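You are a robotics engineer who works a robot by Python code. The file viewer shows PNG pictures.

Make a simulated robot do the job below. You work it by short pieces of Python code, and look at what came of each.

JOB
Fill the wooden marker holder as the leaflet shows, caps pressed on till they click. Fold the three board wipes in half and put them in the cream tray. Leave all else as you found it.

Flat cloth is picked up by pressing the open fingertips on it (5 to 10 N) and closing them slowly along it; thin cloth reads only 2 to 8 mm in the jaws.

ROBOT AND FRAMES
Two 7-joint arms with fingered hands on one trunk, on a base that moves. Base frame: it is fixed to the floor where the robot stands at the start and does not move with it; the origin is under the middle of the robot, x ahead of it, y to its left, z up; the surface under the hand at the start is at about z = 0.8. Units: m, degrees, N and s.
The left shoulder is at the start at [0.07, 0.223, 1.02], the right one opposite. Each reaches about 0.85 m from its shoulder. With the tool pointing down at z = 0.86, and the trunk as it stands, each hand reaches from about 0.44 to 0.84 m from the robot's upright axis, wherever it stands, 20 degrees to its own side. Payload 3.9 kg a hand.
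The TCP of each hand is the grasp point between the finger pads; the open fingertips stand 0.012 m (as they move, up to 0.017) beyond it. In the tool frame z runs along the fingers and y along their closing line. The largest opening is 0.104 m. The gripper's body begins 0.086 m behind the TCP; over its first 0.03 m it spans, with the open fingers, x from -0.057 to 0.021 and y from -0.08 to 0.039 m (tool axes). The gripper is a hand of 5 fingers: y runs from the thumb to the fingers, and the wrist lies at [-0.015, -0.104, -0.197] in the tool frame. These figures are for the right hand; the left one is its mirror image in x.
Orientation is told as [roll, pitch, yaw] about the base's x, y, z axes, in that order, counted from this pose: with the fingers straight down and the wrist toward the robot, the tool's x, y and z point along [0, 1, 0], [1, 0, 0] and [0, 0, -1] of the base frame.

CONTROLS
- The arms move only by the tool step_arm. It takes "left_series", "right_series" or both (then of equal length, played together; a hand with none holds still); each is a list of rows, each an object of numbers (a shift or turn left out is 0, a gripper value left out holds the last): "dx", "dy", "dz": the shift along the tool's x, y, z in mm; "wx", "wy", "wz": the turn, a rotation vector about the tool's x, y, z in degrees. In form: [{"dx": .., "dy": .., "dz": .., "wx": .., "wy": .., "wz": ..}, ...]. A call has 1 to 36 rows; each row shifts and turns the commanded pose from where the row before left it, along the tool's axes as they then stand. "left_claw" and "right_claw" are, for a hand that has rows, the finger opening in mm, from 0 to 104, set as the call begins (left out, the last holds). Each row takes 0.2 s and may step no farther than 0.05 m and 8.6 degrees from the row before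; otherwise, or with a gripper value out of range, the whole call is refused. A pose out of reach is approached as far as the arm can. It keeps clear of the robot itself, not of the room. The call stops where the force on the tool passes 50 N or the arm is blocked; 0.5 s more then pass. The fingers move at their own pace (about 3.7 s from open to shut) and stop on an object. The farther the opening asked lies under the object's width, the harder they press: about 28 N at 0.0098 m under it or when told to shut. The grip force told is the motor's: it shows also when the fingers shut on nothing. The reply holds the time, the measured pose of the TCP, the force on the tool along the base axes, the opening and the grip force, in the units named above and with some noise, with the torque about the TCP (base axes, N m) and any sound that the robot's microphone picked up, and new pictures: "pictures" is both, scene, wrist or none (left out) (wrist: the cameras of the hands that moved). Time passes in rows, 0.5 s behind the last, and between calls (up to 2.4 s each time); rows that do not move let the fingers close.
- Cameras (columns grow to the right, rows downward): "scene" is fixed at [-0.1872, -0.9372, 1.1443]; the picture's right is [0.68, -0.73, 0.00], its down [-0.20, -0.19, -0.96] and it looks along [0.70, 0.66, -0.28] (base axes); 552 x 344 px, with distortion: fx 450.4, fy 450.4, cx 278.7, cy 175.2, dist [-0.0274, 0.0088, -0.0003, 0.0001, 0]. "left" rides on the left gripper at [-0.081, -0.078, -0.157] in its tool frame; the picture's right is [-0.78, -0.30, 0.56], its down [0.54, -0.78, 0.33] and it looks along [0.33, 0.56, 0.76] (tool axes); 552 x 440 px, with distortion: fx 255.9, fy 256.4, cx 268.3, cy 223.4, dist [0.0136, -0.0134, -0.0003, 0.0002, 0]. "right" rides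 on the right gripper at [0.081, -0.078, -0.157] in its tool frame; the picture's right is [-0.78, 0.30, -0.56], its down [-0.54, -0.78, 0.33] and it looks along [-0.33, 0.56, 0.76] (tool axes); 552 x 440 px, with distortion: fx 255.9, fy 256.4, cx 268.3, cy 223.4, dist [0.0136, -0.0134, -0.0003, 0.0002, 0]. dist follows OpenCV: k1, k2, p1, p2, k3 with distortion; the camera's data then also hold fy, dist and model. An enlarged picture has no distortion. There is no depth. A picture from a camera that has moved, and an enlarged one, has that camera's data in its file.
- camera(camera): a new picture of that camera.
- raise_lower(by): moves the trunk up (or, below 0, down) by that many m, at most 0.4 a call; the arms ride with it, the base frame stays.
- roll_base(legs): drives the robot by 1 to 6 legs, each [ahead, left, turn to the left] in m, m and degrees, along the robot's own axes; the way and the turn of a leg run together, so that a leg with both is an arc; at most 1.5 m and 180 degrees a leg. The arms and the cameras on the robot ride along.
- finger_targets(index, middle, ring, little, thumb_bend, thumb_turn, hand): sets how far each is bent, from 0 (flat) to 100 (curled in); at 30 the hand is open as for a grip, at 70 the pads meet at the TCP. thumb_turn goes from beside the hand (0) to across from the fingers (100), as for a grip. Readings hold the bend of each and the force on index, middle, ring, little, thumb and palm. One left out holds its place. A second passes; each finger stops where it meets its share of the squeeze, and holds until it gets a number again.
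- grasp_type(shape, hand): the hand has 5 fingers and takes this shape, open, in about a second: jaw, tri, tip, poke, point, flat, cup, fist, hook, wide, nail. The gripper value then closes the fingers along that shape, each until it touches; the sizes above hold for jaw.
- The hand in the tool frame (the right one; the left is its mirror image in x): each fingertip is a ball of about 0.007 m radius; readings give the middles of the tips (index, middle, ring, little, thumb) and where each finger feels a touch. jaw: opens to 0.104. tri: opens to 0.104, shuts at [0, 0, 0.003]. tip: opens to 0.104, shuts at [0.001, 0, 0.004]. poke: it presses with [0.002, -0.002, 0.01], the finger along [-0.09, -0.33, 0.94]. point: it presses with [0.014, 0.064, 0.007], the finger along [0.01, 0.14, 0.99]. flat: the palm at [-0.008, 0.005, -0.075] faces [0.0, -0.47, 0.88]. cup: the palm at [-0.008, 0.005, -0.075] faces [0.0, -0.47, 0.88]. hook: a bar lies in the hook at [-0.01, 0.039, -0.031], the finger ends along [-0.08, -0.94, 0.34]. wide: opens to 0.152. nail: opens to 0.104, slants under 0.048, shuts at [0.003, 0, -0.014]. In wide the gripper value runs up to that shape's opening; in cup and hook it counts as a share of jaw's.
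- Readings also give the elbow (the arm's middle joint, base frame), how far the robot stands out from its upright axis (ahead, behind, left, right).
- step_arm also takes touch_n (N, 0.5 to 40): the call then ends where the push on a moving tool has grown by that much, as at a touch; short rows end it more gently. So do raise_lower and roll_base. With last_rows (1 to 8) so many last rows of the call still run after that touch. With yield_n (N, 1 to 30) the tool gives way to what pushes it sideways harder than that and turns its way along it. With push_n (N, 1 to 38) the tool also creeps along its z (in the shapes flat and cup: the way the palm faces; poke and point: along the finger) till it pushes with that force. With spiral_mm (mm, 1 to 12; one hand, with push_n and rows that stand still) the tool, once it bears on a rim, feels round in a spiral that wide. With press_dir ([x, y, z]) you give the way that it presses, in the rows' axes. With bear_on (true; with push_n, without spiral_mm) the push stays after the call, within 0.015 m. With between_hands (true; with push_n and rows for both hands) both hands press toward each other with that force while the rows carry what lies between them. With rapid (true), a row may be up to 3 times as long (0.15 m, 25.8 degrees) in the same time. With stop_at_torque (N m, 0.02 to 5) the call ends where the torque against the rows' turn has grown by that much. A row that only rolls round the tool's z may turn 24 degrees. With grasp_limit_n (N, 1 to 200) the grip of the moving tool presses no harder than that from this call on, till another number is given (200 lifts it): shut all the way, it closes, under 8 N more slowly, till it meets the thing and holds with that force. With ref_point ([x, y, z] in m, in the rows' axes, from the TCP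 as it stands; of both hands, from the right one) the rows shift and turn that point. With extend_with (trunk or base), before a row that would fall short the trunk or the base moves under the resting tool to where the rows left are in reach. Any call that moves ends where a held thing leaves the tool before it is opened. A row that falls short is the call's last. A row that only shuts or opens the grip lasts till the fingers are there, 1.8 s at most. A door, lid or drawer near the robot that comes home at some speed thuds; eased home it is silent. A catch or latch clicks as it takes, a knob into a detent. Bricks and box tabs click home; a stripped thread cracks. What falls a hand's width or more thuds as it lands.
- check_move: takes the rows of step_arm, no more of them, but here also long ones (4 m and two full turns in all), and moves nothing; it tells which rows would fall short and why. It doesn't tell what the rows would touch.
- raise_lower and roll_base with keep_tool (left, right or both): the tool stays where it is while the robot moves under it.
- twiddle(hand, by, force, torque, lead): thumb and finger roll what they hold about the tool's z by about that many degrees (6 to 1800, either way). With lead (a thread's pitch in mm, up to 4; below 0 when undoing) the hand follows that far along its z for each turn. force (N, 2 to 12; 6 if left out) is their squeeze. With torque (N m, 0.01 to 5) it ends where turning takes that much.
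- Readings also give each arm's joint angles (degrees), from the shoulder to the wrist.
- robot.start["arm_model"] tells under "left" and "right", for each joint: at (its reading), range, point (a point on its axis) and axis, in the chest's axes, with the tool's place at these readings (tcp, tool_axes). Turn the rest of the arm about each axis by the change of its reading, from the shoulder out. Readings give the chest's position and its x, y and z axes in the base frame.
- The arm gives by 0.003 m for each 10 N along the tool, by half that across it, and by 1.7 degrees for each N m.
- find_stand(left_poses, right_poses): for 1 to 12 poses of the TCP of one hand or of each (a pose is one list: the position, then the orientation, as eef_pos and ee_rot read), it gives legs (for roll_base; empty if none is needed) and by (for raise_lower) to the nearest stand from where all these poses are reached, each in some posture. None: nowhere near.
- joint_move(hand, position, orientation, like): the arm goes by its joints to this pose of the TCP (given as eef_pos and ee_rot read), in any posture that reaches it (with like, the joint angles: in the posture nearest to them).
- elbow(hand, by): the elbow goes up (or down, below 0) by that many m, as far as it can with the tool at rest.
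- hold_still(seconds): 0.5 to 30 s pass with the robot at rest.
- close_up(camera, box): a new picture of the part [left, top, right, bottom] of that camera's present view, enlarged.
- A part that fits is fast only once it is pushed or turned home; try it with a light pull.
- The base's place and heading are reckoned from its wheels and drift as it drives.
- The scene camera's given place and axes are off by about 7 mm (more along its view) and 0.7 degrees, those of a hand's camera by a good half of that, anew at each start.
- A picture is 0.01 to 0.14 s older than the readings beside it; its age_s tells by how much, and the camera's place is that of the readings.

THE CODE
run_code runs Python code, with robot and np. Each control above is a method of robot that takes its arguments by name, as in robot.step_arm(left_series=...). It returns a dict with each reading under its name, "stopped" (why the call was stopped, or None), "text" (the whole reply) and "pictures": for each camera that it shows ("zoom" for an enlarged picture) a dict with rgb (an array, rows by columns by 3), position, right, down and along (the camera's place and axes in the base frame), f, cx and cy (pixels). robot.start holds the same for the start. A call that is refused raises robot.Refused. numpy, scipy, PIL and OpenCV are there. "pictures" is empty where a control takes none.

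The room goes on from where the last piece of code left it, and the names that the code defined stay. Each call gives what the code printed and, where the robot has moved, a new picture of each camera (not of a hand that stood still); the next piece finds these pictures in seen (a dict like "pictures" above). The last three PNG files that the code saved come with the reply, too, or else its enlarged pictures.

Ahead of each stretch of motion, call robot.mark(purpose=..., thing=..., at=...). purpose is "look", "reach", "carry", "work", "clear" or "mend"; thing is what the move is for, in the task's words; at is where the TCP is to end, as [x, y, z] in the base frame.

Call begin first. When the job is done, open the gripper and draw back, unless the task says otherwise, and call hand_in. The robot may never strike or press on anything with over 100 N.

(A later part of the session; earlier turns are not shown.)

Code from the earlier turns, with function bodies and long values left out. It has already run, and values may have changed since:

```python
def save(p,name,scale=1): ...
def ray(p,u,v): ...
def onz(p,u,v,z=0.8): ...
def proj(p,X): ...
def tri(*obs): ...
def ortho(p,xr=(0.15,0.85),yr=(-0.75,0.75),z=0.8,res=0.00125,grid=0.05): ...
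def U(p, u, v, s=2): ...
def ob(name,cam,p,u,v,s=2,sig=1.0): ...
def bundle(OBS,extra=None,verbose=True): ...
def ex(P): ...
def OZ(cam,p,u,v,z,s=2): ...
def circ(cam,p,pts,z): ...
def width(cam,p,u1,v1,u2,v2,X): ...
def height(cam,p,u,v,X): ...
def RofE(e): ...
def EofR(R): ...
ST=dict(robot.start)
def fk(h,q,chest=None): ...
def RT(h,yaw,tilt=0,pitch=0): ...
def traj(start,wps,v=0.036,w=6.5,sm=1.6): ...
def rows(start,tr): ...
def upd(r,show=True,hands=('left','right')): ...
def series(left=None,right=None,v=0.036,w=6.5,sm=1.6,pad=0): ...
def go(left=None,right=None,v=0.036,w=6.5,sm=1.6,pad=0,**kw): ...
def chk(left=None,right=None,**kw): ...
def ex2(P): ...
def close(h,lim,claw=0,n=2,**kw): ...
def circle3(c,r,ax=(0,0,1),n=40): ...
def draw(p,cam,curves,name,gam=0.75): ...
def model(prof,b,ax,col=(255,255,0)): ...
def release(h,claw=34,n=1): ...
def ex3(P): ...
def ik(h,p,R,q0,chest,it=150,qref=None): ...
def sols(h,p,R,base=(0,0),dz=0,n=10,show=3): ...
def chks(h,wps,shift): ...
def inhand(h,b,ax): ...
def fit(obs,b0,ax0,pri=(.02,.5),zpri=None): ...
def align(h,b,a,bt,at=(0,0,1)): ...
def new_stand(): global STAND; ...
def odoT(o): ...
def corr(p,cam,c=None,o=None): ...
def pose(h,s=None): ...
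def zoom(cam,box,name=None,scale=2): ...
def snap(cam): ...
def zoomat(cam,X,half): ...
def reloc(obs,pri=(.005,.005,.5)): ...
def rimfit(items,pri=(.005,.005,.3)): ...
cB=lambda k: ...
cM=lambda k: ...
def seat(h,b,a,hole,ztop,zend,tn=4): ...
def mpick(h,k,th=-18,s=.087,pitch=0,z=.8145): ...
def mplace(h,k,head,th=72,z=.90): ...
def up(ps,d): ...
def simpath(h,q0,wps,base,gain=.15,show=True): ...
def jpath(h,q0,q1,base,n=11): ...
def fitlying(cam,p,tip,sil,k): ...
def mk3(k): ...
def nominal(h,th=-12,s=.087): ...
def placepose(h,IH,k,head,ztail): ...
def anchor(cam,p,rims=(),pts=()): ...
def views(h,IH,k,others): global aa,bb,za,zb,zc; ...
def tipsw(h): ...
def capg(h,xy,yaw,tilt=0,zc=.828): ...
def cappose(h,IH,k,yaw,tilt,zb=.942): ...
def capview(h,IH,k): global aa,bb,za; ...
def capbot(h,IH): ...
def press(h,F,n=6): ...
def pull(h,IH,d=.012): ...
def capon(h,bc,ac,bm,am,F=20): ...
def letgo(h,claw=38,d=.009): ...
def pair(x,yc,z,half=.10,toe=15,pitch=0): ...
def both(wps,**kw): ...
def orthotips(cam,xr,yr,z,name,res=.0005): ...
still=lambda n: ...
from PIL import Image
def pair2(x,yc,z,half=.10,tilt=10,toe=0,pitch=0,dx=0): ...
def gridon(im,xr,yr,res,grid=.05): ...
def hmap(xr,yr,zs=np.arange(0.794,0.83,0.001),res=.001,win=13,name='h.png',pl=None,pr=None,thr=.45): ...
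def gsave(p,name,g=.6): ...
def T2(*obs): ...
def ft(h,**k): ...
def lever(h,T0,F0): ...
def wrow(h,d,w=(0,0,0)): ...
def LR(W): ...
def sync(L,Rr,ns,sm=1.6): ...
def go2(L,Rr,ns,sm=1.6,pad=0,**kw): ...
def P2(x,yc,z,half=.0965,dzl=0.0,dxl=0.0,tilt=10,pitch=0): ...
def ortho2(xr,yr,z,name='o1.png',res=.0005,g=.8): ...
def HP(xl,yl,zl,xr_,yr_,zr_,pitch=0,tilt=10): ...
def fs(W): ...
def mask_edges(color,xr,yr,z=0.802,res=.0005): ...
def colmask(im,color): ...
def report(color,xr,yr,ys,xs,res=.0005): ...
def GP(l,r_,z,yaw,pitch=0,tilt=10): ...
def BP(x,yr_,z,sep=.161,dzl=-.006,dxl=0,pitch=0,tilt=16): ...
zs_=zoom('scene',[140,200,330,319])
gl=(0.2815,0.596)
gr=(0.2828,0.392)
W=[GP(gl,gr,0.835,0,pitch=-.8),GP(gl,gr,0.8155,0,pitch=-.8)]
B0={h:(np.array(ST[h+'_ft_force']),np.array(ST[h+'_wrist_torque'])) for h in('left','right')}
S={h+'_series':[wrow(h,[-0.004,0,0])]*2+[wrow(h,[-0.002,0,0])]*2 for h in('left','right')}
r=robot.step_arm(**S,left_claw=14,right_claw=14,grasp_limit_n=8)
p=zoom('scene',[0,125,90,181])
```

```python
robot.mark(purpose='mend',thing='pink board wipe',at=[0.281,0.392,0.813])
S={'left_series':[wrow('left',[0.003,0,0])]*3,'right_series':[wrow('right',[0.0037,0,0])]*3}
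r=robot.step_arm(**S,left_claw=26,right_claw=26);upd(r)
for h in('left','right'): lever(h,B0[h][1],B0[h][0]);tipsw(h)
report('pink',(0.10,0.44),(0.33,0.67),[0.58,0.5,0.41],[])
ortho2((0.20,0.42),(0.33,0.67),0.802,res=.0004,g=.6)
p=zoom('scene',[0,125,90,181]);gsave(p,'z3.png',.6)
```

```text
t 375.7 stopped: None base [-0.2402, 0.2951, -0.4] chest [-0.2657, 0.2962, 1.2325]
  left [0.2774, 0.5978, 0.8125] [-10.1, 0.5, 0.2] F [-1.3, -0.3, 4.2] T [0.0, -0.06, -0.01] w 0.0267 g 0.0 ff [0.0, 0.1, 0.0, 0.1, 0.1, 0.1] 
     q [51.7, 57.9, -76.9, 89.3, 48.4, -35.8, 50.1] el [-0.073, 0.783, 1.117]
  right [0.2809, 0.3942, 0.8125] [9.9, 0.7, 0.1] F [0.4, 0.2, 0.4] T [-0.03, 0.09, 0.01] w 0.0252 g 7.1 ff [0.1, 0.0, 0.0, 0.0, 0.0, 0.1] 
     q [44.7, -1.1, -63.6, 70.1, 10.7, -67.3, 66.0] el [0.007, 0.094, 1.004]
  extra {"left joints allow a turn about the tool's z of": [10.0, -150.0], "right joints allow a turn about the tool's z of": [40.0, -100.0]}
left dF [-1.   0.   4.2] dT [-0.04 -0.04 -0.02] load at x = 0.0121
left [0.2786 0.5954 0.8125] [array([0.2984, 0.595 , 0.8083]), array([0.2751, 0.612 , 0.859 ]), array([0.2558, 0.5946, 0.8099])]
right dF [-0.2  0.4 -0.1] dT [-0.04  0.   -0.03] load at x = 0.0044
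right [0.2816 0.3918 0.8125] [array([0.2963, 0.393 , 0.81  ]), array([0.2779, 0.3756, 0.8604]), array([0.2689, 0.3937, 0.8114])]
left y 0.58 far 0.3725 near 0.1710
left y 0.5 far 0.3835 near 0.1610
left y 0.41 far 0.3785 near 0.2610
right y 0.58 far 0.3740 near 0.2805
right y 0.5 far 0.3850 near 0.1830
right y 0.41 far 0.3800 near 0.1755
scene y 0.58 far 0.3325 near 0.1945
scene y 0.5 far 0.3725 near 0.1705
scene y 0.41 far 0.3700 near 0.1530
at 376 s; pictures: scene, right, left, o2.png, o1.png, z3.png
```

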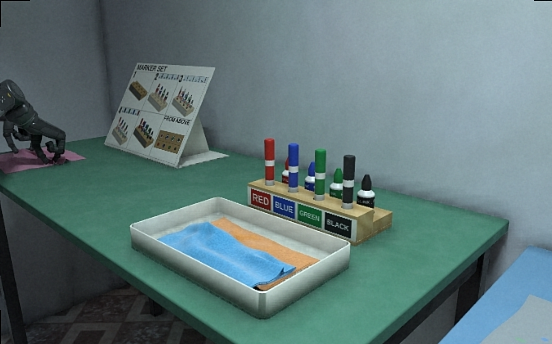

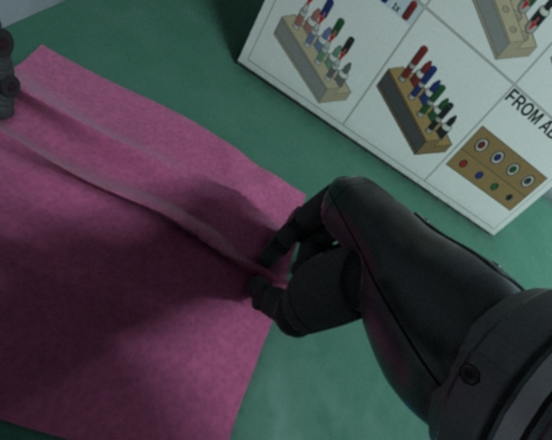

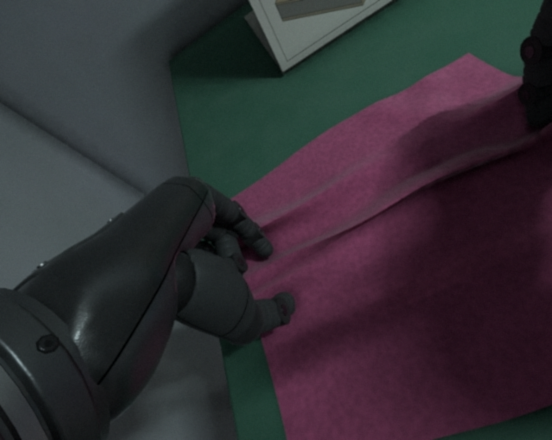

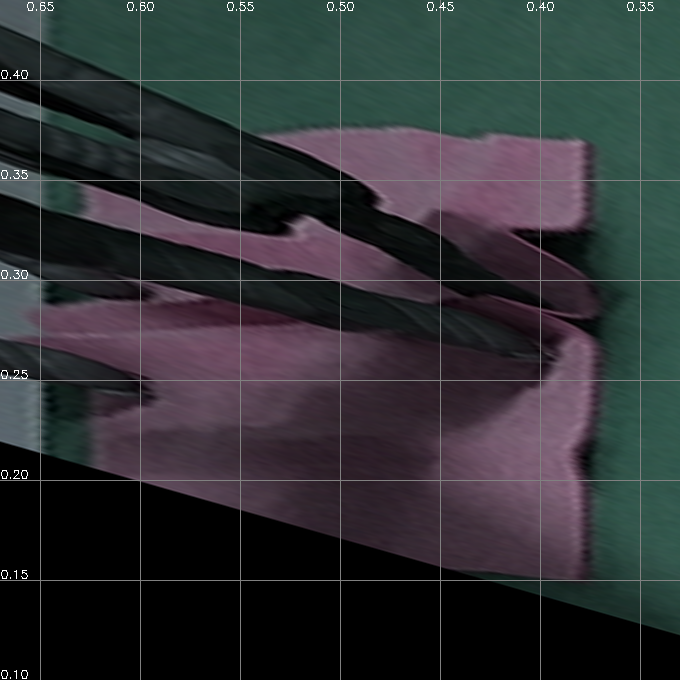

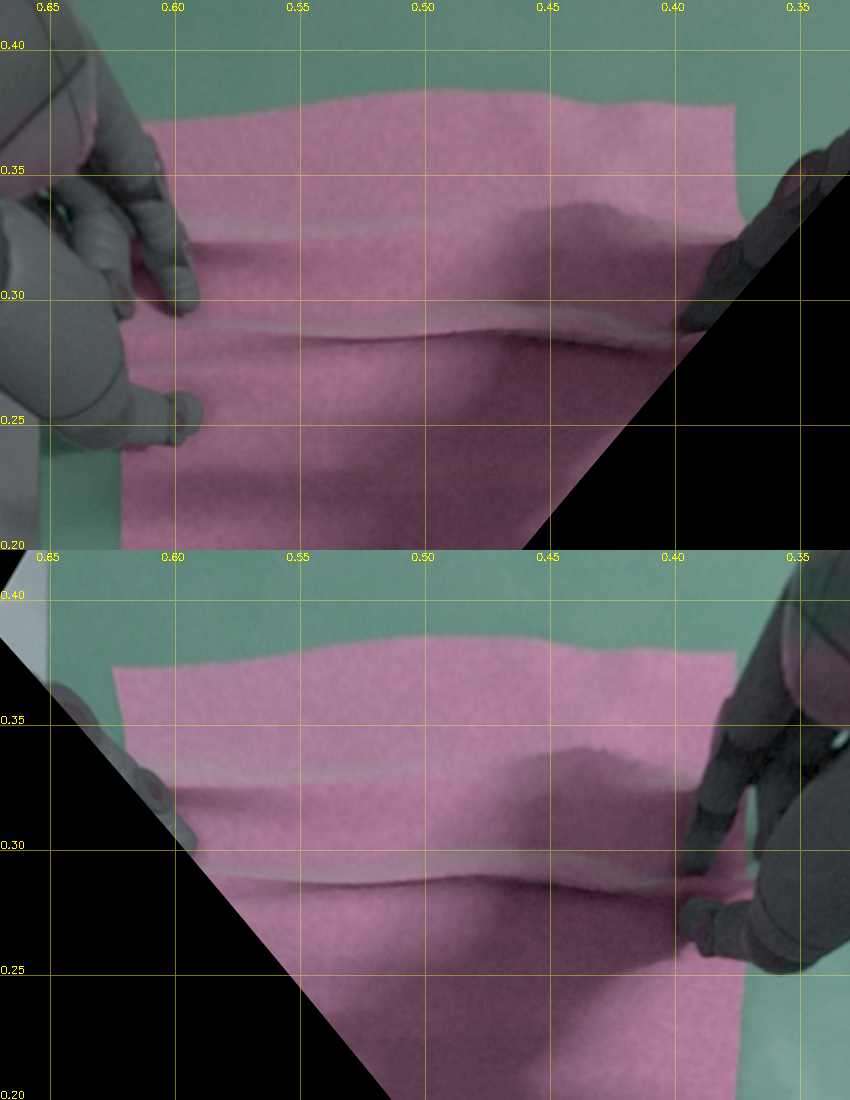

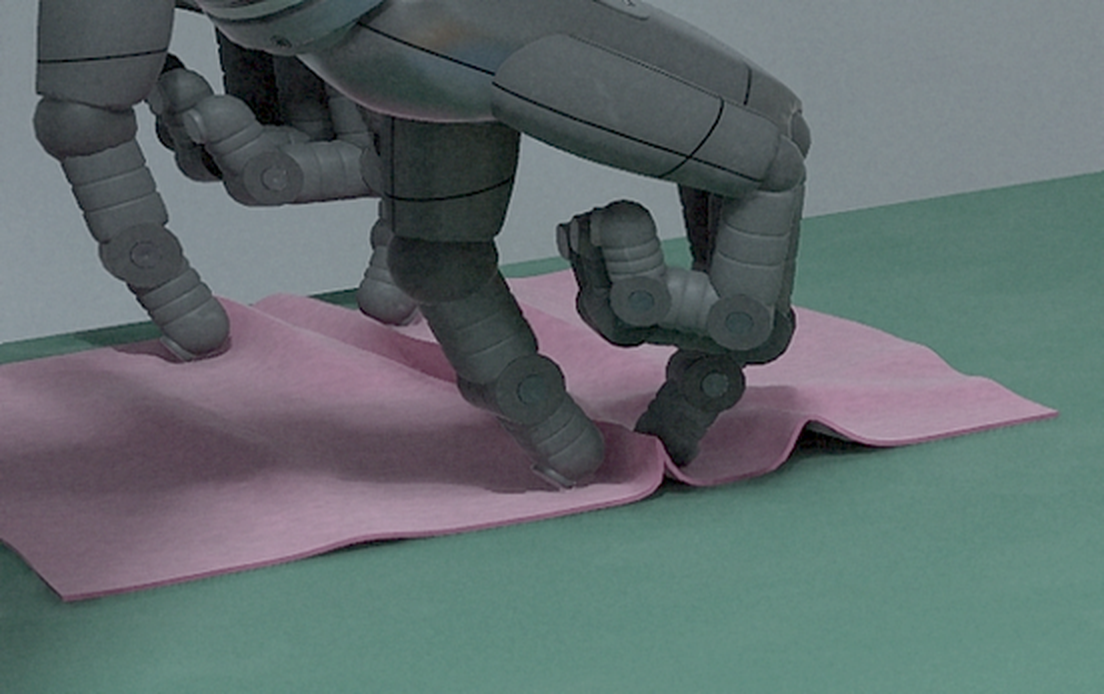

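```python
zr=zoomat('right',pose('right')[0],50);gsave(zr,'z2.png',.5)
zs_=zoom('scene',[35,150,75,175]);gsave(zs_,'z3.png',.55)
zl=zoomat('left',pose('left')[0],70);gsave(zl,'z1.png',.55)
print(ST['right_fingertips'],ST['right_bend'])
```

```text
[[0.0008, 0.0147, 0.0025], [-0.0078, -0.0043, -0.0499], [-0.0257, -0.0069, -0.0567], [-0.036, -0.0078, -0.064], [0.0016, -0.0127, 0.0016]] [65.0, 95.0, 96.0, 98.0, 63.0, 100.0]
at 376 s; pictures: z2.png, z3.png, z1.png
```

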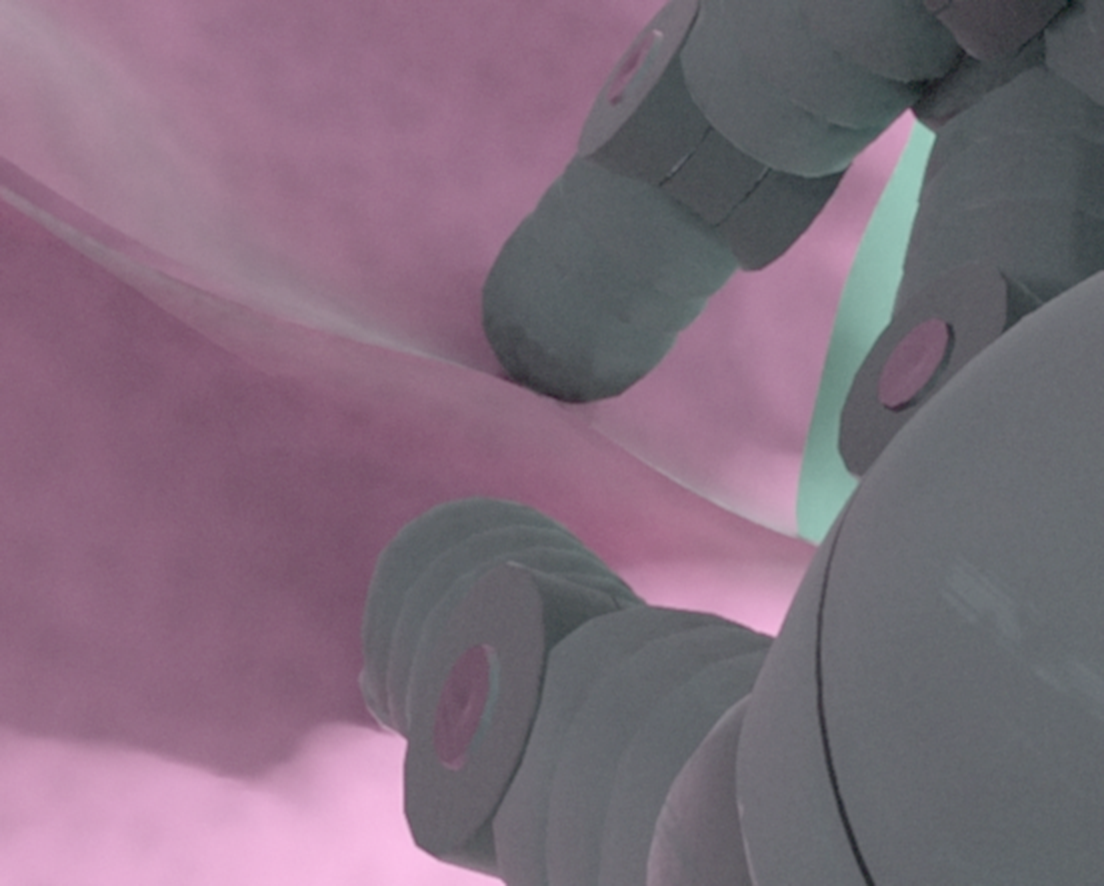

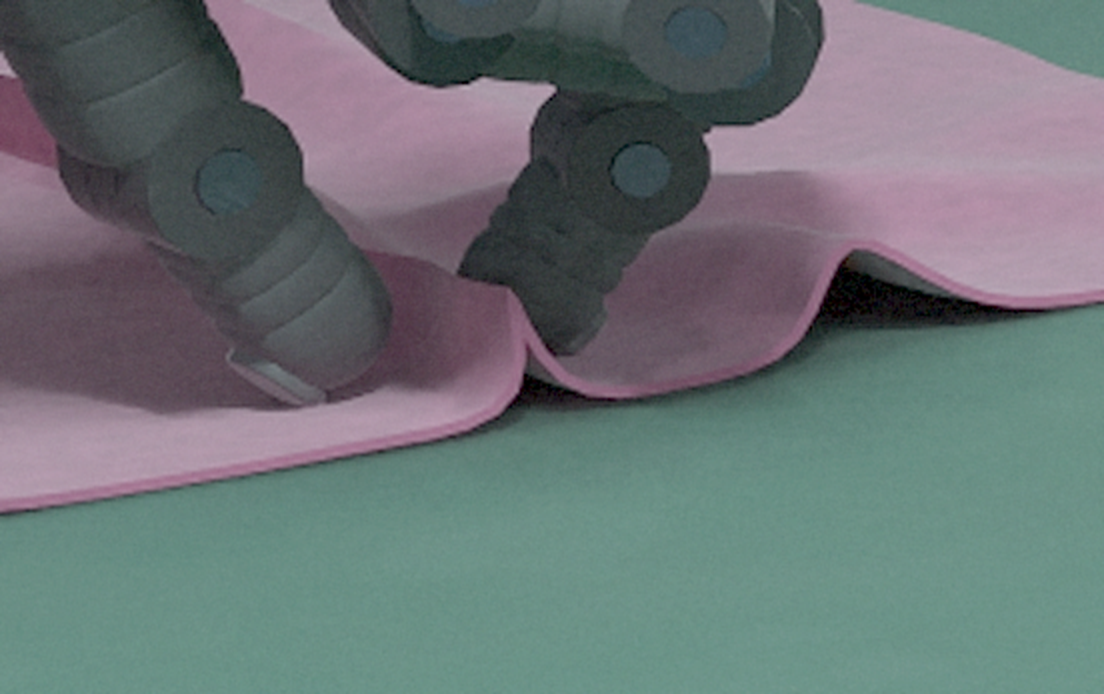

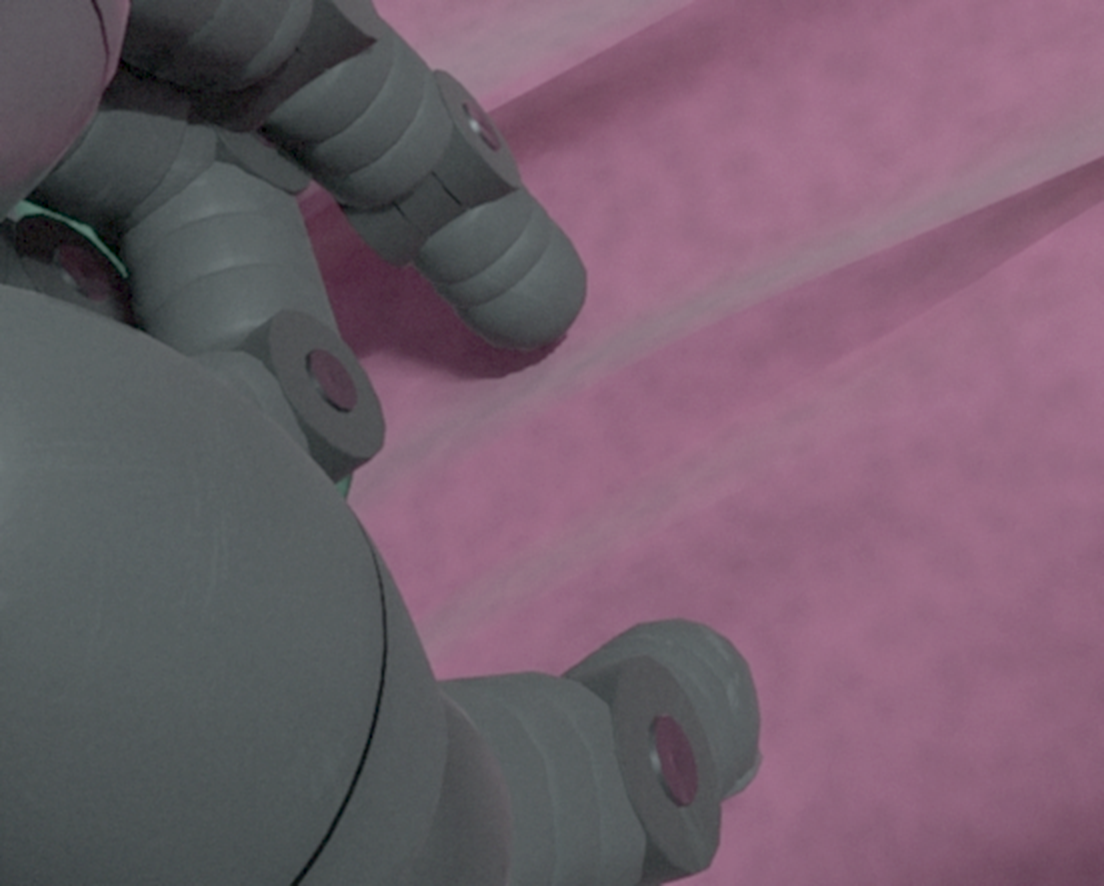

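```python
robot.mark(purpose='work',thing='pink board wipe',at=[0.281,0.392,0.845])
r=robot.step_arm(left_series=[wrow('left',[0,0,0.004]),wrow('left',[0,0,0.008])]+still(2),right_series=still(4),left_claw=54,right_claw=0);upd(r);tipsw('right');print(ST['right_fingertips'])
zr=zoomat('right',pose('right')[0],50);gsave(zr,'z2.png',.5)
pr,Rr=pose('right')
r=go(right=[(pr+[0,0,0.025],Rr,0.007)]);print(ST['right_fingertips'])
zs_=zoom('scene',[0,125,90,181]);gsave(zs_,'z3.png',.55)
zr=zoomat('right',pose('right')[0],50);gsave(zr,'z1.png',.5)
```

```text
t 377.5 stopped: None base [-0.2401, 0.2951, -0.4] chest [-0.2656, 0.2965, 1.2326]
  left [0.2773, 0.598, 0.8228] [-10.0, 0.5, 0.2] F [-0.4, -0.2, -0.7] T [0.0, -0.08, 0.01] w 0.0534 g 0.1 ff [0.1, 0.0, 0.1, 0.0, 0.0, 0.1] 
     q [52.4, 58.6, -76.5, 90.8, 49.0, -37.2, 49.9] el [-0.074, 0.786, 1.121]
  right [0.2815, 0.3952, 0.8144] [10.0, 0.6, 0.2] F [0.2, -0.7, 3.9] T [0.0, 0.12, 0.03] w 0.0 g 5.3 ff [0.0, 0.0, 0.0, 0.1, 0.1, 0.1] 
     q [44.8, -1.1, -63.6, 70.2, 10.7, -67.4, 66.0] el [0.007, 0.094, 1.005]
  extra {'left_mean force': [-0.36, -0.09, -0.61], 'right_mean force': [1.68, -0.46, 3.21], "left joints allow a turn about the tool's z of": [10.0, -150.0], "right joints allow a turn about the tool's z of": [40.0, -100.0]}
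right [0.2822 0.3928 0.8144] [array([0.291 , 0.3945, 0.8092]), array([0.279 , 0.3764, 0.8603]), array([0.2762, 0.3933, 0.8104])]
[[0.0008, 0.0089, 0.0053], [-0.0082, -0.0037, -0.048], [-0.0241, -0.0066, -0.0548], [-0.0359, -0.0081, -0.0616], [-0.0002, -0.006, 0.0041]]
t 379.8 stopped: None base [-0.2401, 0.2951, -0.4] chest [-0.2651, 0.2966, 1.2325]
  right [0.2809, 0.3954, 0.8376] [10.0, 0.7, 0.2] F [0.3, -0.7, 0.0] T [0.1, 0.06, 0.07] w 0.0 g 8.0 ff [0.1, 0.0, 0.0, 0.1, 0.1, 0.0] 
     q [45.9, -0.8, -62.5, 73.6, 11.8, -71.1, 65.3] el [0.012, 0.092, 1.009]
  extra {"right joints allow a turn about the tool's z of": [40.0, -100.0]}
[[0.0017, 0.0078, 0.0049], [-0.008, -0.0022, -0.0597], [-0.0252, -0.0049, -0.0648], [-0.0369, -0.0065, -0.0706], [0.0001, -0.0069, 0.0044]]
at 381 s; pictures: scene, right, left, z2.png, z3.png, z1.png
```

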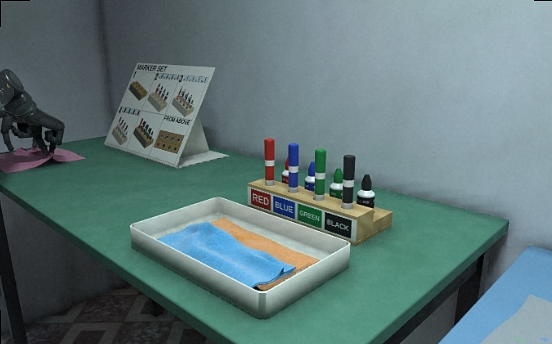

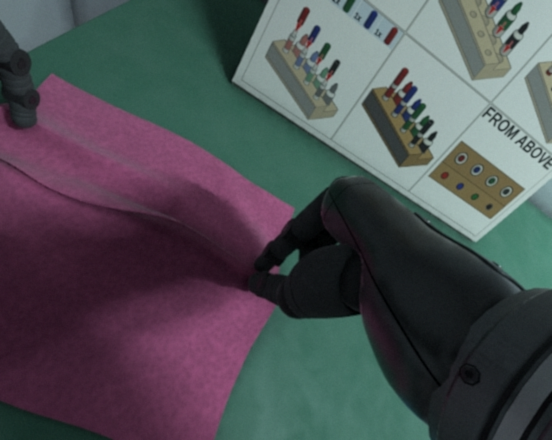

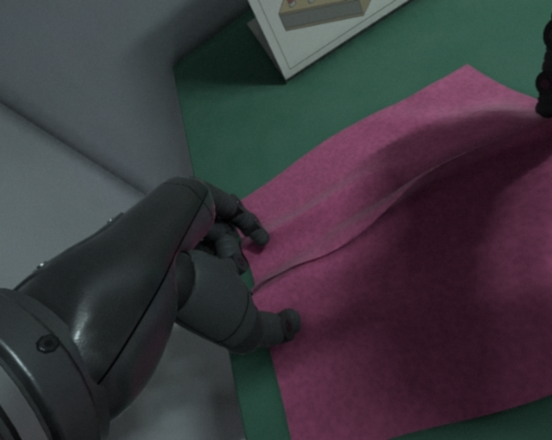

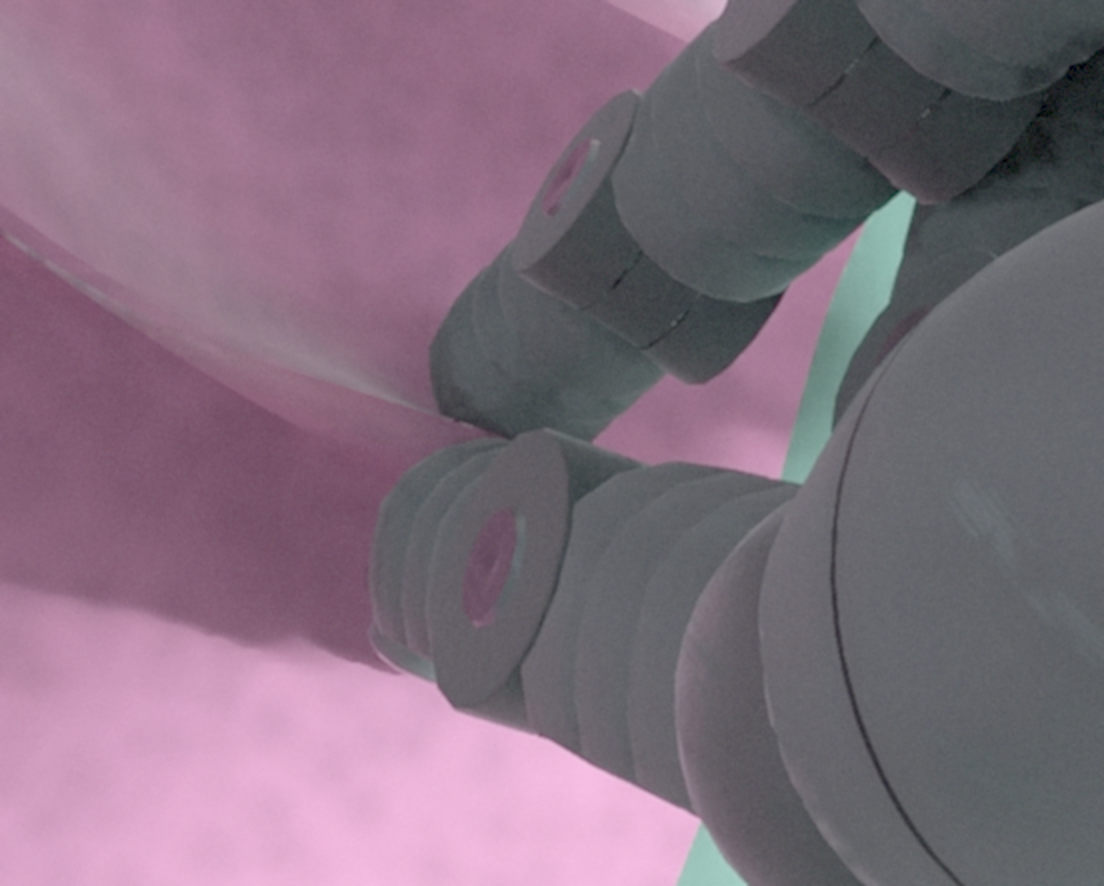

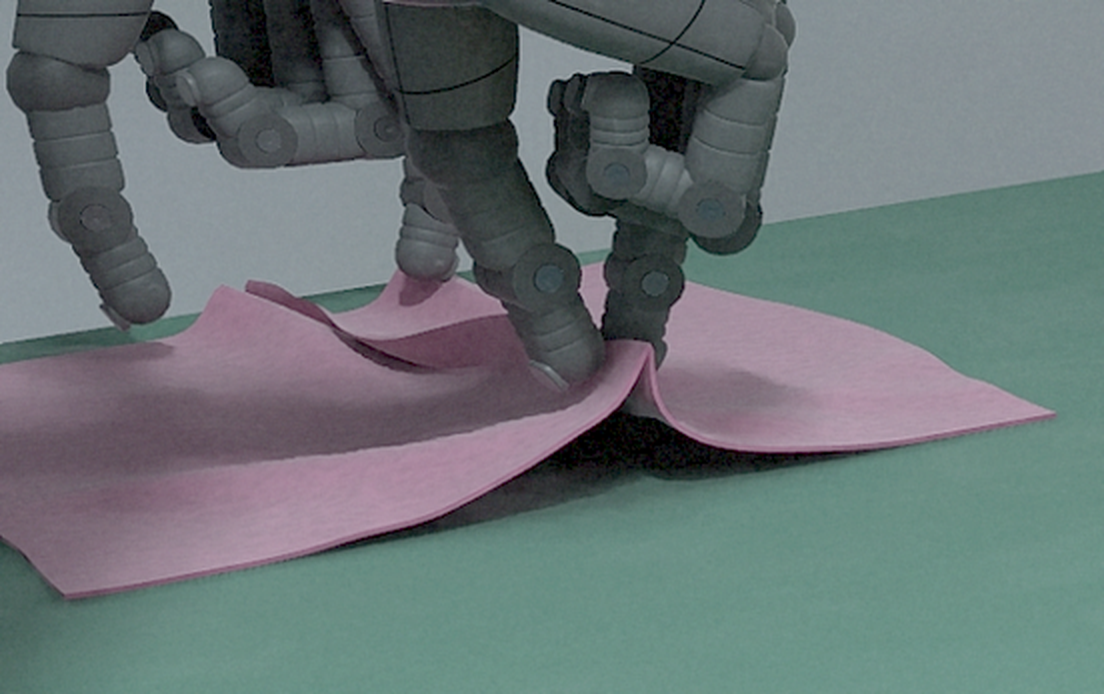

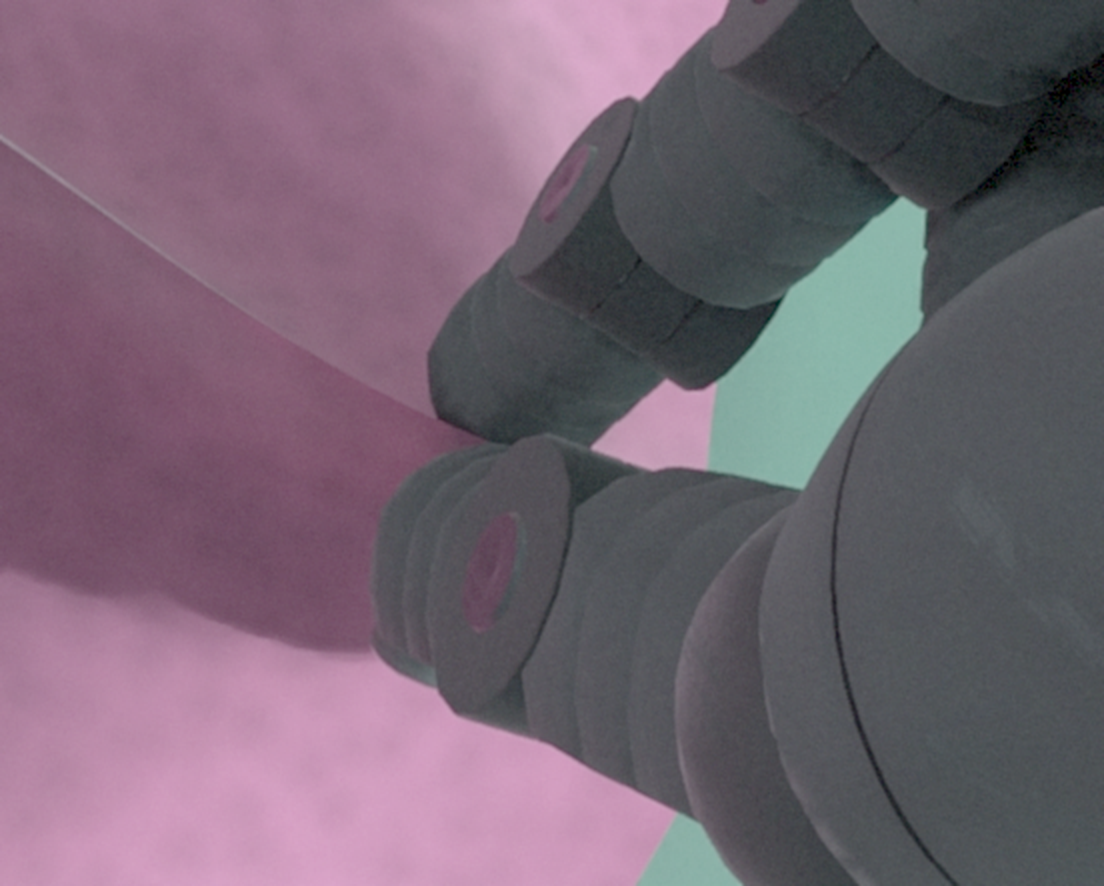

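```python
import inspect
print(pose('left'),pose('right'))
```

```text
(array([0.2784, 0.5954, 0.8227]), array([[-0.0028,  0.9999, -0.0101],
       [ 0.9848,  0.001 , -0.1737],
       [-0.1736, -0.0105, -0.9848]])) (array([0.2816, 0.393 , 0.8376]), array([[ 0.0012,  0.9999, -0.0122],
       [ 0.9848,  0.001 ,  0.1736],
       [ 0.1736, -0.0122, -0.9847]]))
at 381 s; pictures: none, as the robot has not moved
```

```python
pl=robot.camera(camera='left')['pictures']['left'];pr=robot.camera(camera='right')['pictures']['right']
Image.fromarray(np.hstack([pl['rgb'],pr['rgb']])).save('a.png')
z=zoom('scene',[0,115,100,181])
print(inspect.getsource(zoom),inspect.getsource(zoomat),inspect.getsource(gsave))
gsave(z,'b.png',.8)
ortho2((0.10,0.44),(0.30,0.70),0.803)
```

```text
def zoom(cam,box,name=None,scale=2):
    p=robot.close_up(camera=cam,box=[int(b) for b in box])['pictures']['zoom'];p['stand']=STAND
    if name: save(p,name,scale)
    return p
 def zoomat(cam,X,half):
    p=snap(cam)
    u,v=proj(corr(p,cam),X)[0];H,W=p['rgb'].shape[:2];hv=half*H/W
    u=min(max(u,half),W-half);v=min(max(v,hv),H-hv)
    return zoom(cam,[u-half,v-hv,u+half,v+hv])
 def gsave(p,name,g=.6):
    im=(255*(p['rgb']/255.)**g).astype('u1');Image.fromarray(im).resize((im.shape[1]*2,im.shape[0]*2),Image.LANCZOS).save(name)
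at 387 s; pictures: a.png, b.png, o1.png
```

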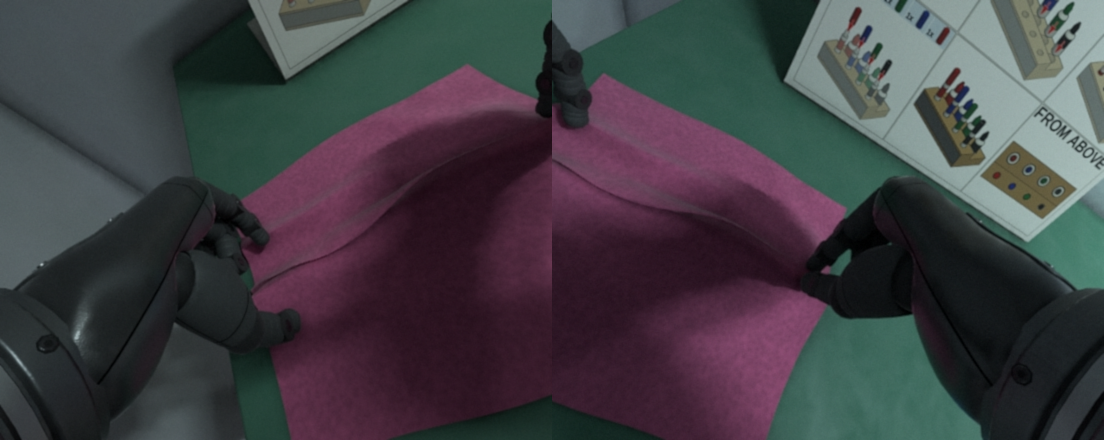

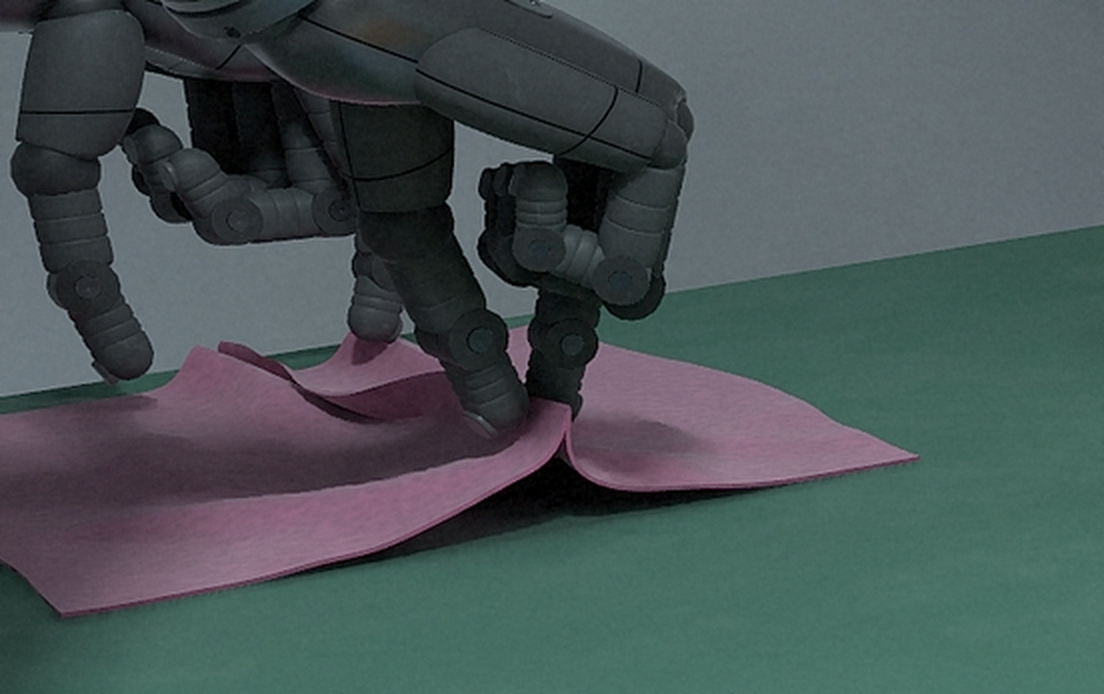

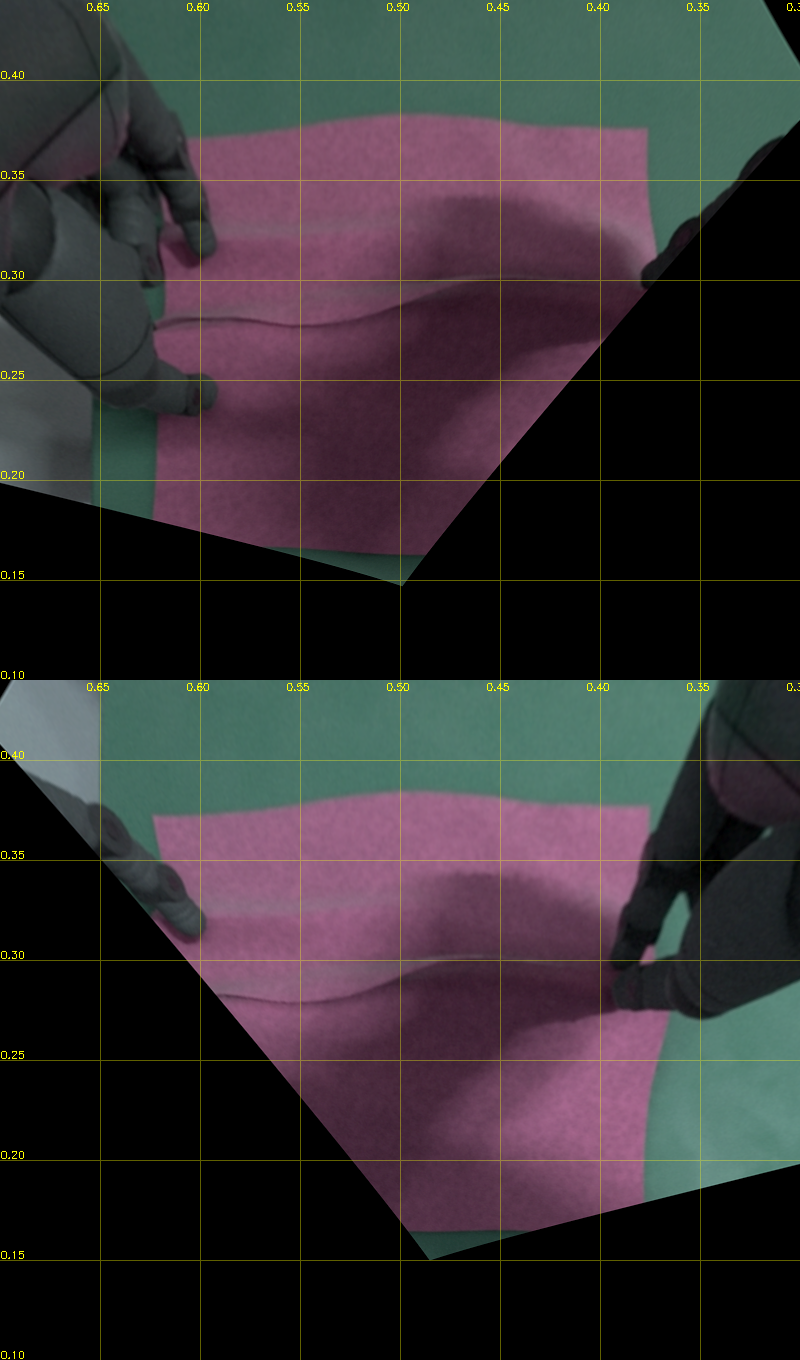

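```python
robot.mark(purpose='work',thing='pink board wipe',at=[0.278,0.393,0.885])
L=[(np.array([0.275,0.59,0.848]),RT('left',0,12)),(np.array([0.272,0.565,0.865]),RT('left',0,16))]
Rr=[(np.array([0.280,0.393,0.861]),RT('right',0,10)),(np.array([0.278,0.393,0.885]),RT('right',0,10))]
r=go2(L,Rr,[4,4],sm=1.0,pad=1)
z=zoom('scene',[0,115,100,181]);gsave(z,'b.png',.8)
ortho2((0.10,0.44),(0.30,0.70),0.803)
report('pink',(0.10,0.44),(0.33,0.67),[0.40,0.45,0.5,0.55,0.6],[0.2,0.35])
gsave(z,'b.png',.8)
```

```text
t 389.2 stopped: None base [-0.2401, 0.2951, -0.4] chest [-0.2651, 0.2965, 1.2329]
  left [0.2711, 0.5675, 0.8651] [-15.9, 0.2, 0.0] F [-0.4, 0.0, -0.7] T [-0.03, -0.08, 0.0] w 0.0534 g 0.1 ff [0.1, 0.0, 0.0, 0.1, 0.0, 0.0] 
     q [53.7, 60.9, -73.9, 97.3, 53.5, -38.9, 51.6] el [-0.079, 0.793, 1.132]
  right [0.278, 0.3949, 0.8848] [9.9, 0.0, 0.1] F [0.7, -0.8, -0.3] T [0.14, 0.08, 0.09] w 0.0 g 8.3 ff [0.0, 0.0, 0.1, 0.1, 0.0, 0.1] 
     q [48.7, 0.1, -61.6, 79.9, 13.8, -77.9, 65.4] el [0.023, 0.086, 1.022]
  extra {"left joints allow a turn about the tool's z of": [10.0, -180.0], "right joints allow a turn about the tool's z of": [50.0, -120.0]}
left y 0.4 far 0.3505 near 0.1840
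left y 0.45 far 0.3680 near 0.1725
left y 0.5 far 0.3745 near 0.1690
left y 0.55 far 0.3740 near 0.1695
left y 0.6 far 0.3680 near 0.1685
left x 0.2 left 0.6085 right 0.3860
left x 0.35 left 0.6030 right 0.3975
right y 0.4 far 0.3515 near 0.1810
right y 0.45 far 0.3690 near 0.1740
right y 0.5 far 0.3755 near 0.1705
right y 0.55 far 0.3750 near 0.2050
right y 0.6 far 0.3795 near 0.2655
right x 0.2 left 0.5455 right 0.3660
right x 0.35 left 0.5985 right 0.3945
scene y 0.4 far 0.3415 near 0.1740
scene y 0.45 far 0.3575 near 0.1645
scene y 0.5 far 0.3635 near 0.1705
scene y 0.55 far 0.3625 near 0.1845
scene y 0.6 far 0.3680 near 0.1990
scene x 0.2 left 0.6030 right 0.3690
scene x 0.35 left 0.6700 right 0.4220
at 393 s; pictures: scene, right, left, o1.png, o2.png, b.png
```

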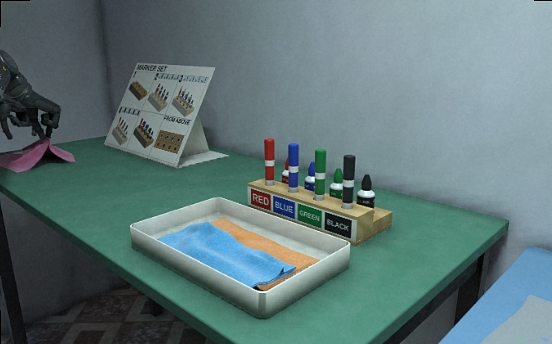

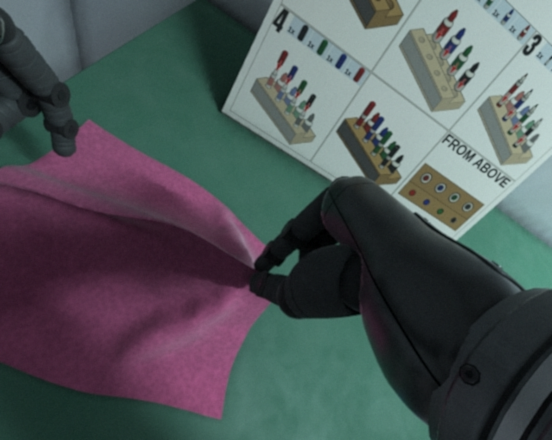

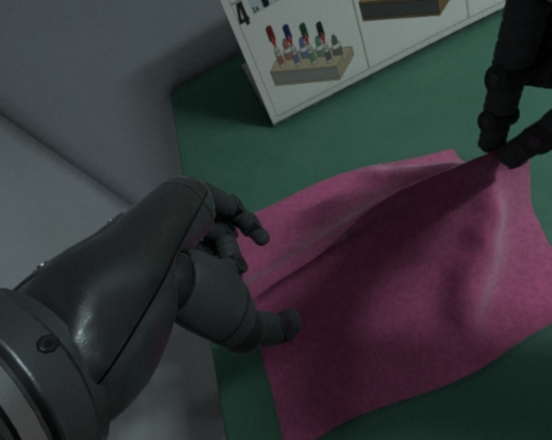

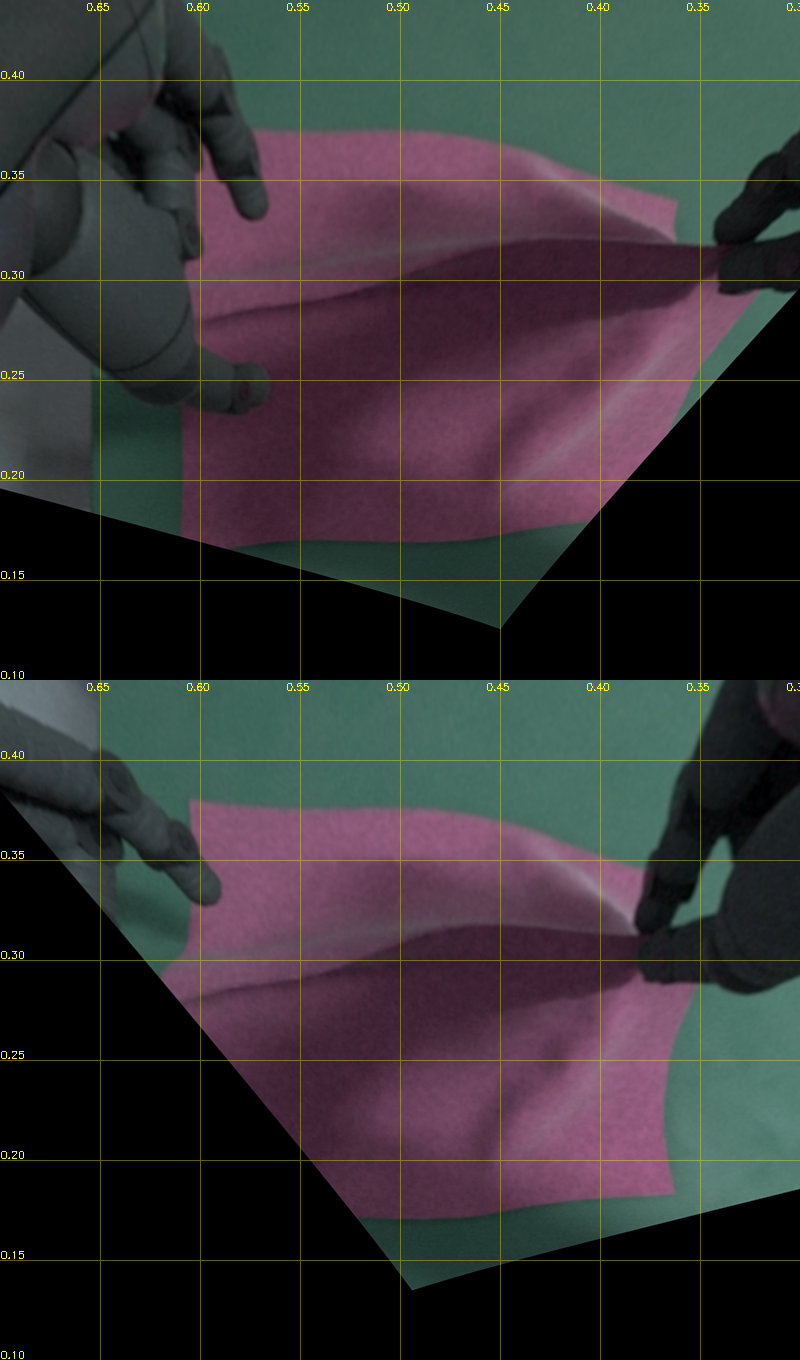

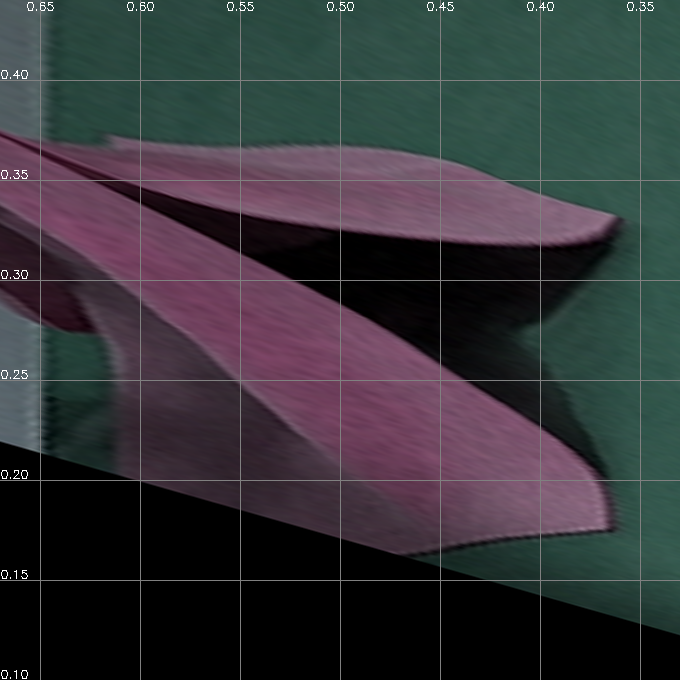

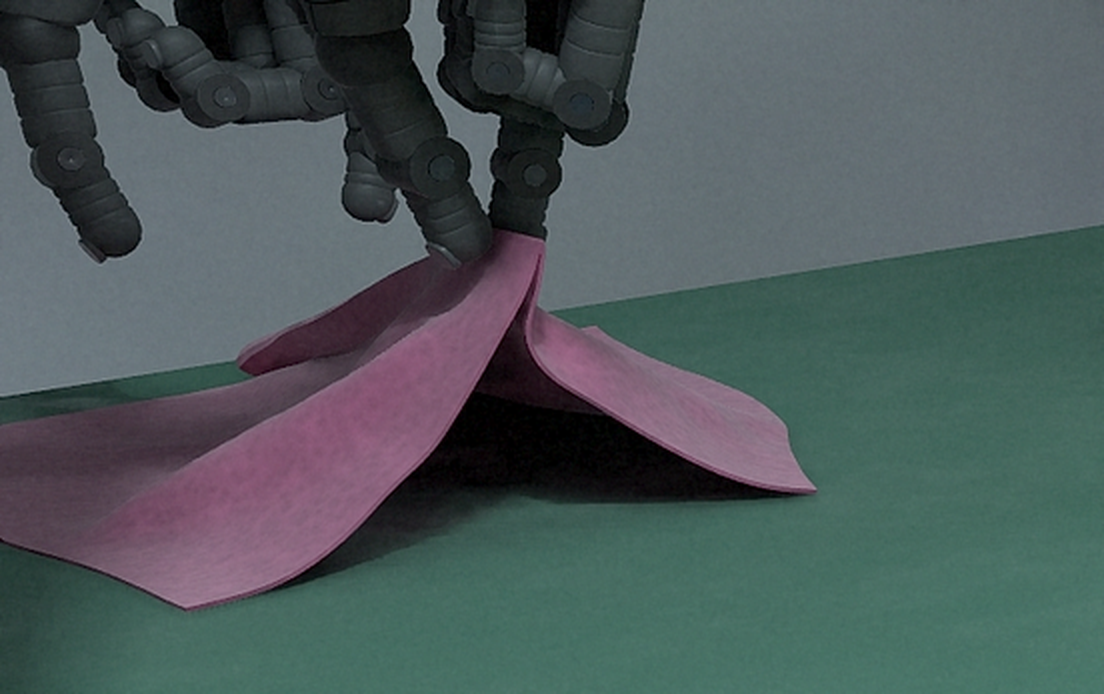

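```python
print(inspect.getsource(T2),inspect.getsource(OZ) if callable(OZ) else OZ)
a=zoomat('left',np.array([0.28,0.54,0.825]),90);gsave(a,'a.png',.6)
b=zoomat('right',np.array([0.28,0.55,0.825]),80);gsave(b,'b.png',.6)
ims=[]
for zz in (0.82,0.83,0.84):
    A=ortho(corr(snap('left'),'left'),xr=(0.22,0.34),yr=(0.44,0.64),z=zz,res=.0004);B=ortho(corr(snap('right'),'right'),xr=(0.22,0.34),yr=(0.44,0.64),z=zz,res=.0004)
    ims.append(np.hstack([A,B]))
im=np.vstack(ims);Image.fromarray((255*(im/255.)**.6).astype('u1')).save('o1.png')
```

```text
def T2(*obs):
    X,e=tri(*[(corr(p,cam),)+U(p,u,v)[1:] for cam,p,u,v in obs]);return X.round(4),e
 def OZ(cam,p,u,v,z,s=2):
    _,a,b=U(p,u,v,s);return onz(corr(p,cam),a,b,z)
at 400 s; pictures: a.png, b.png, o1.png
```

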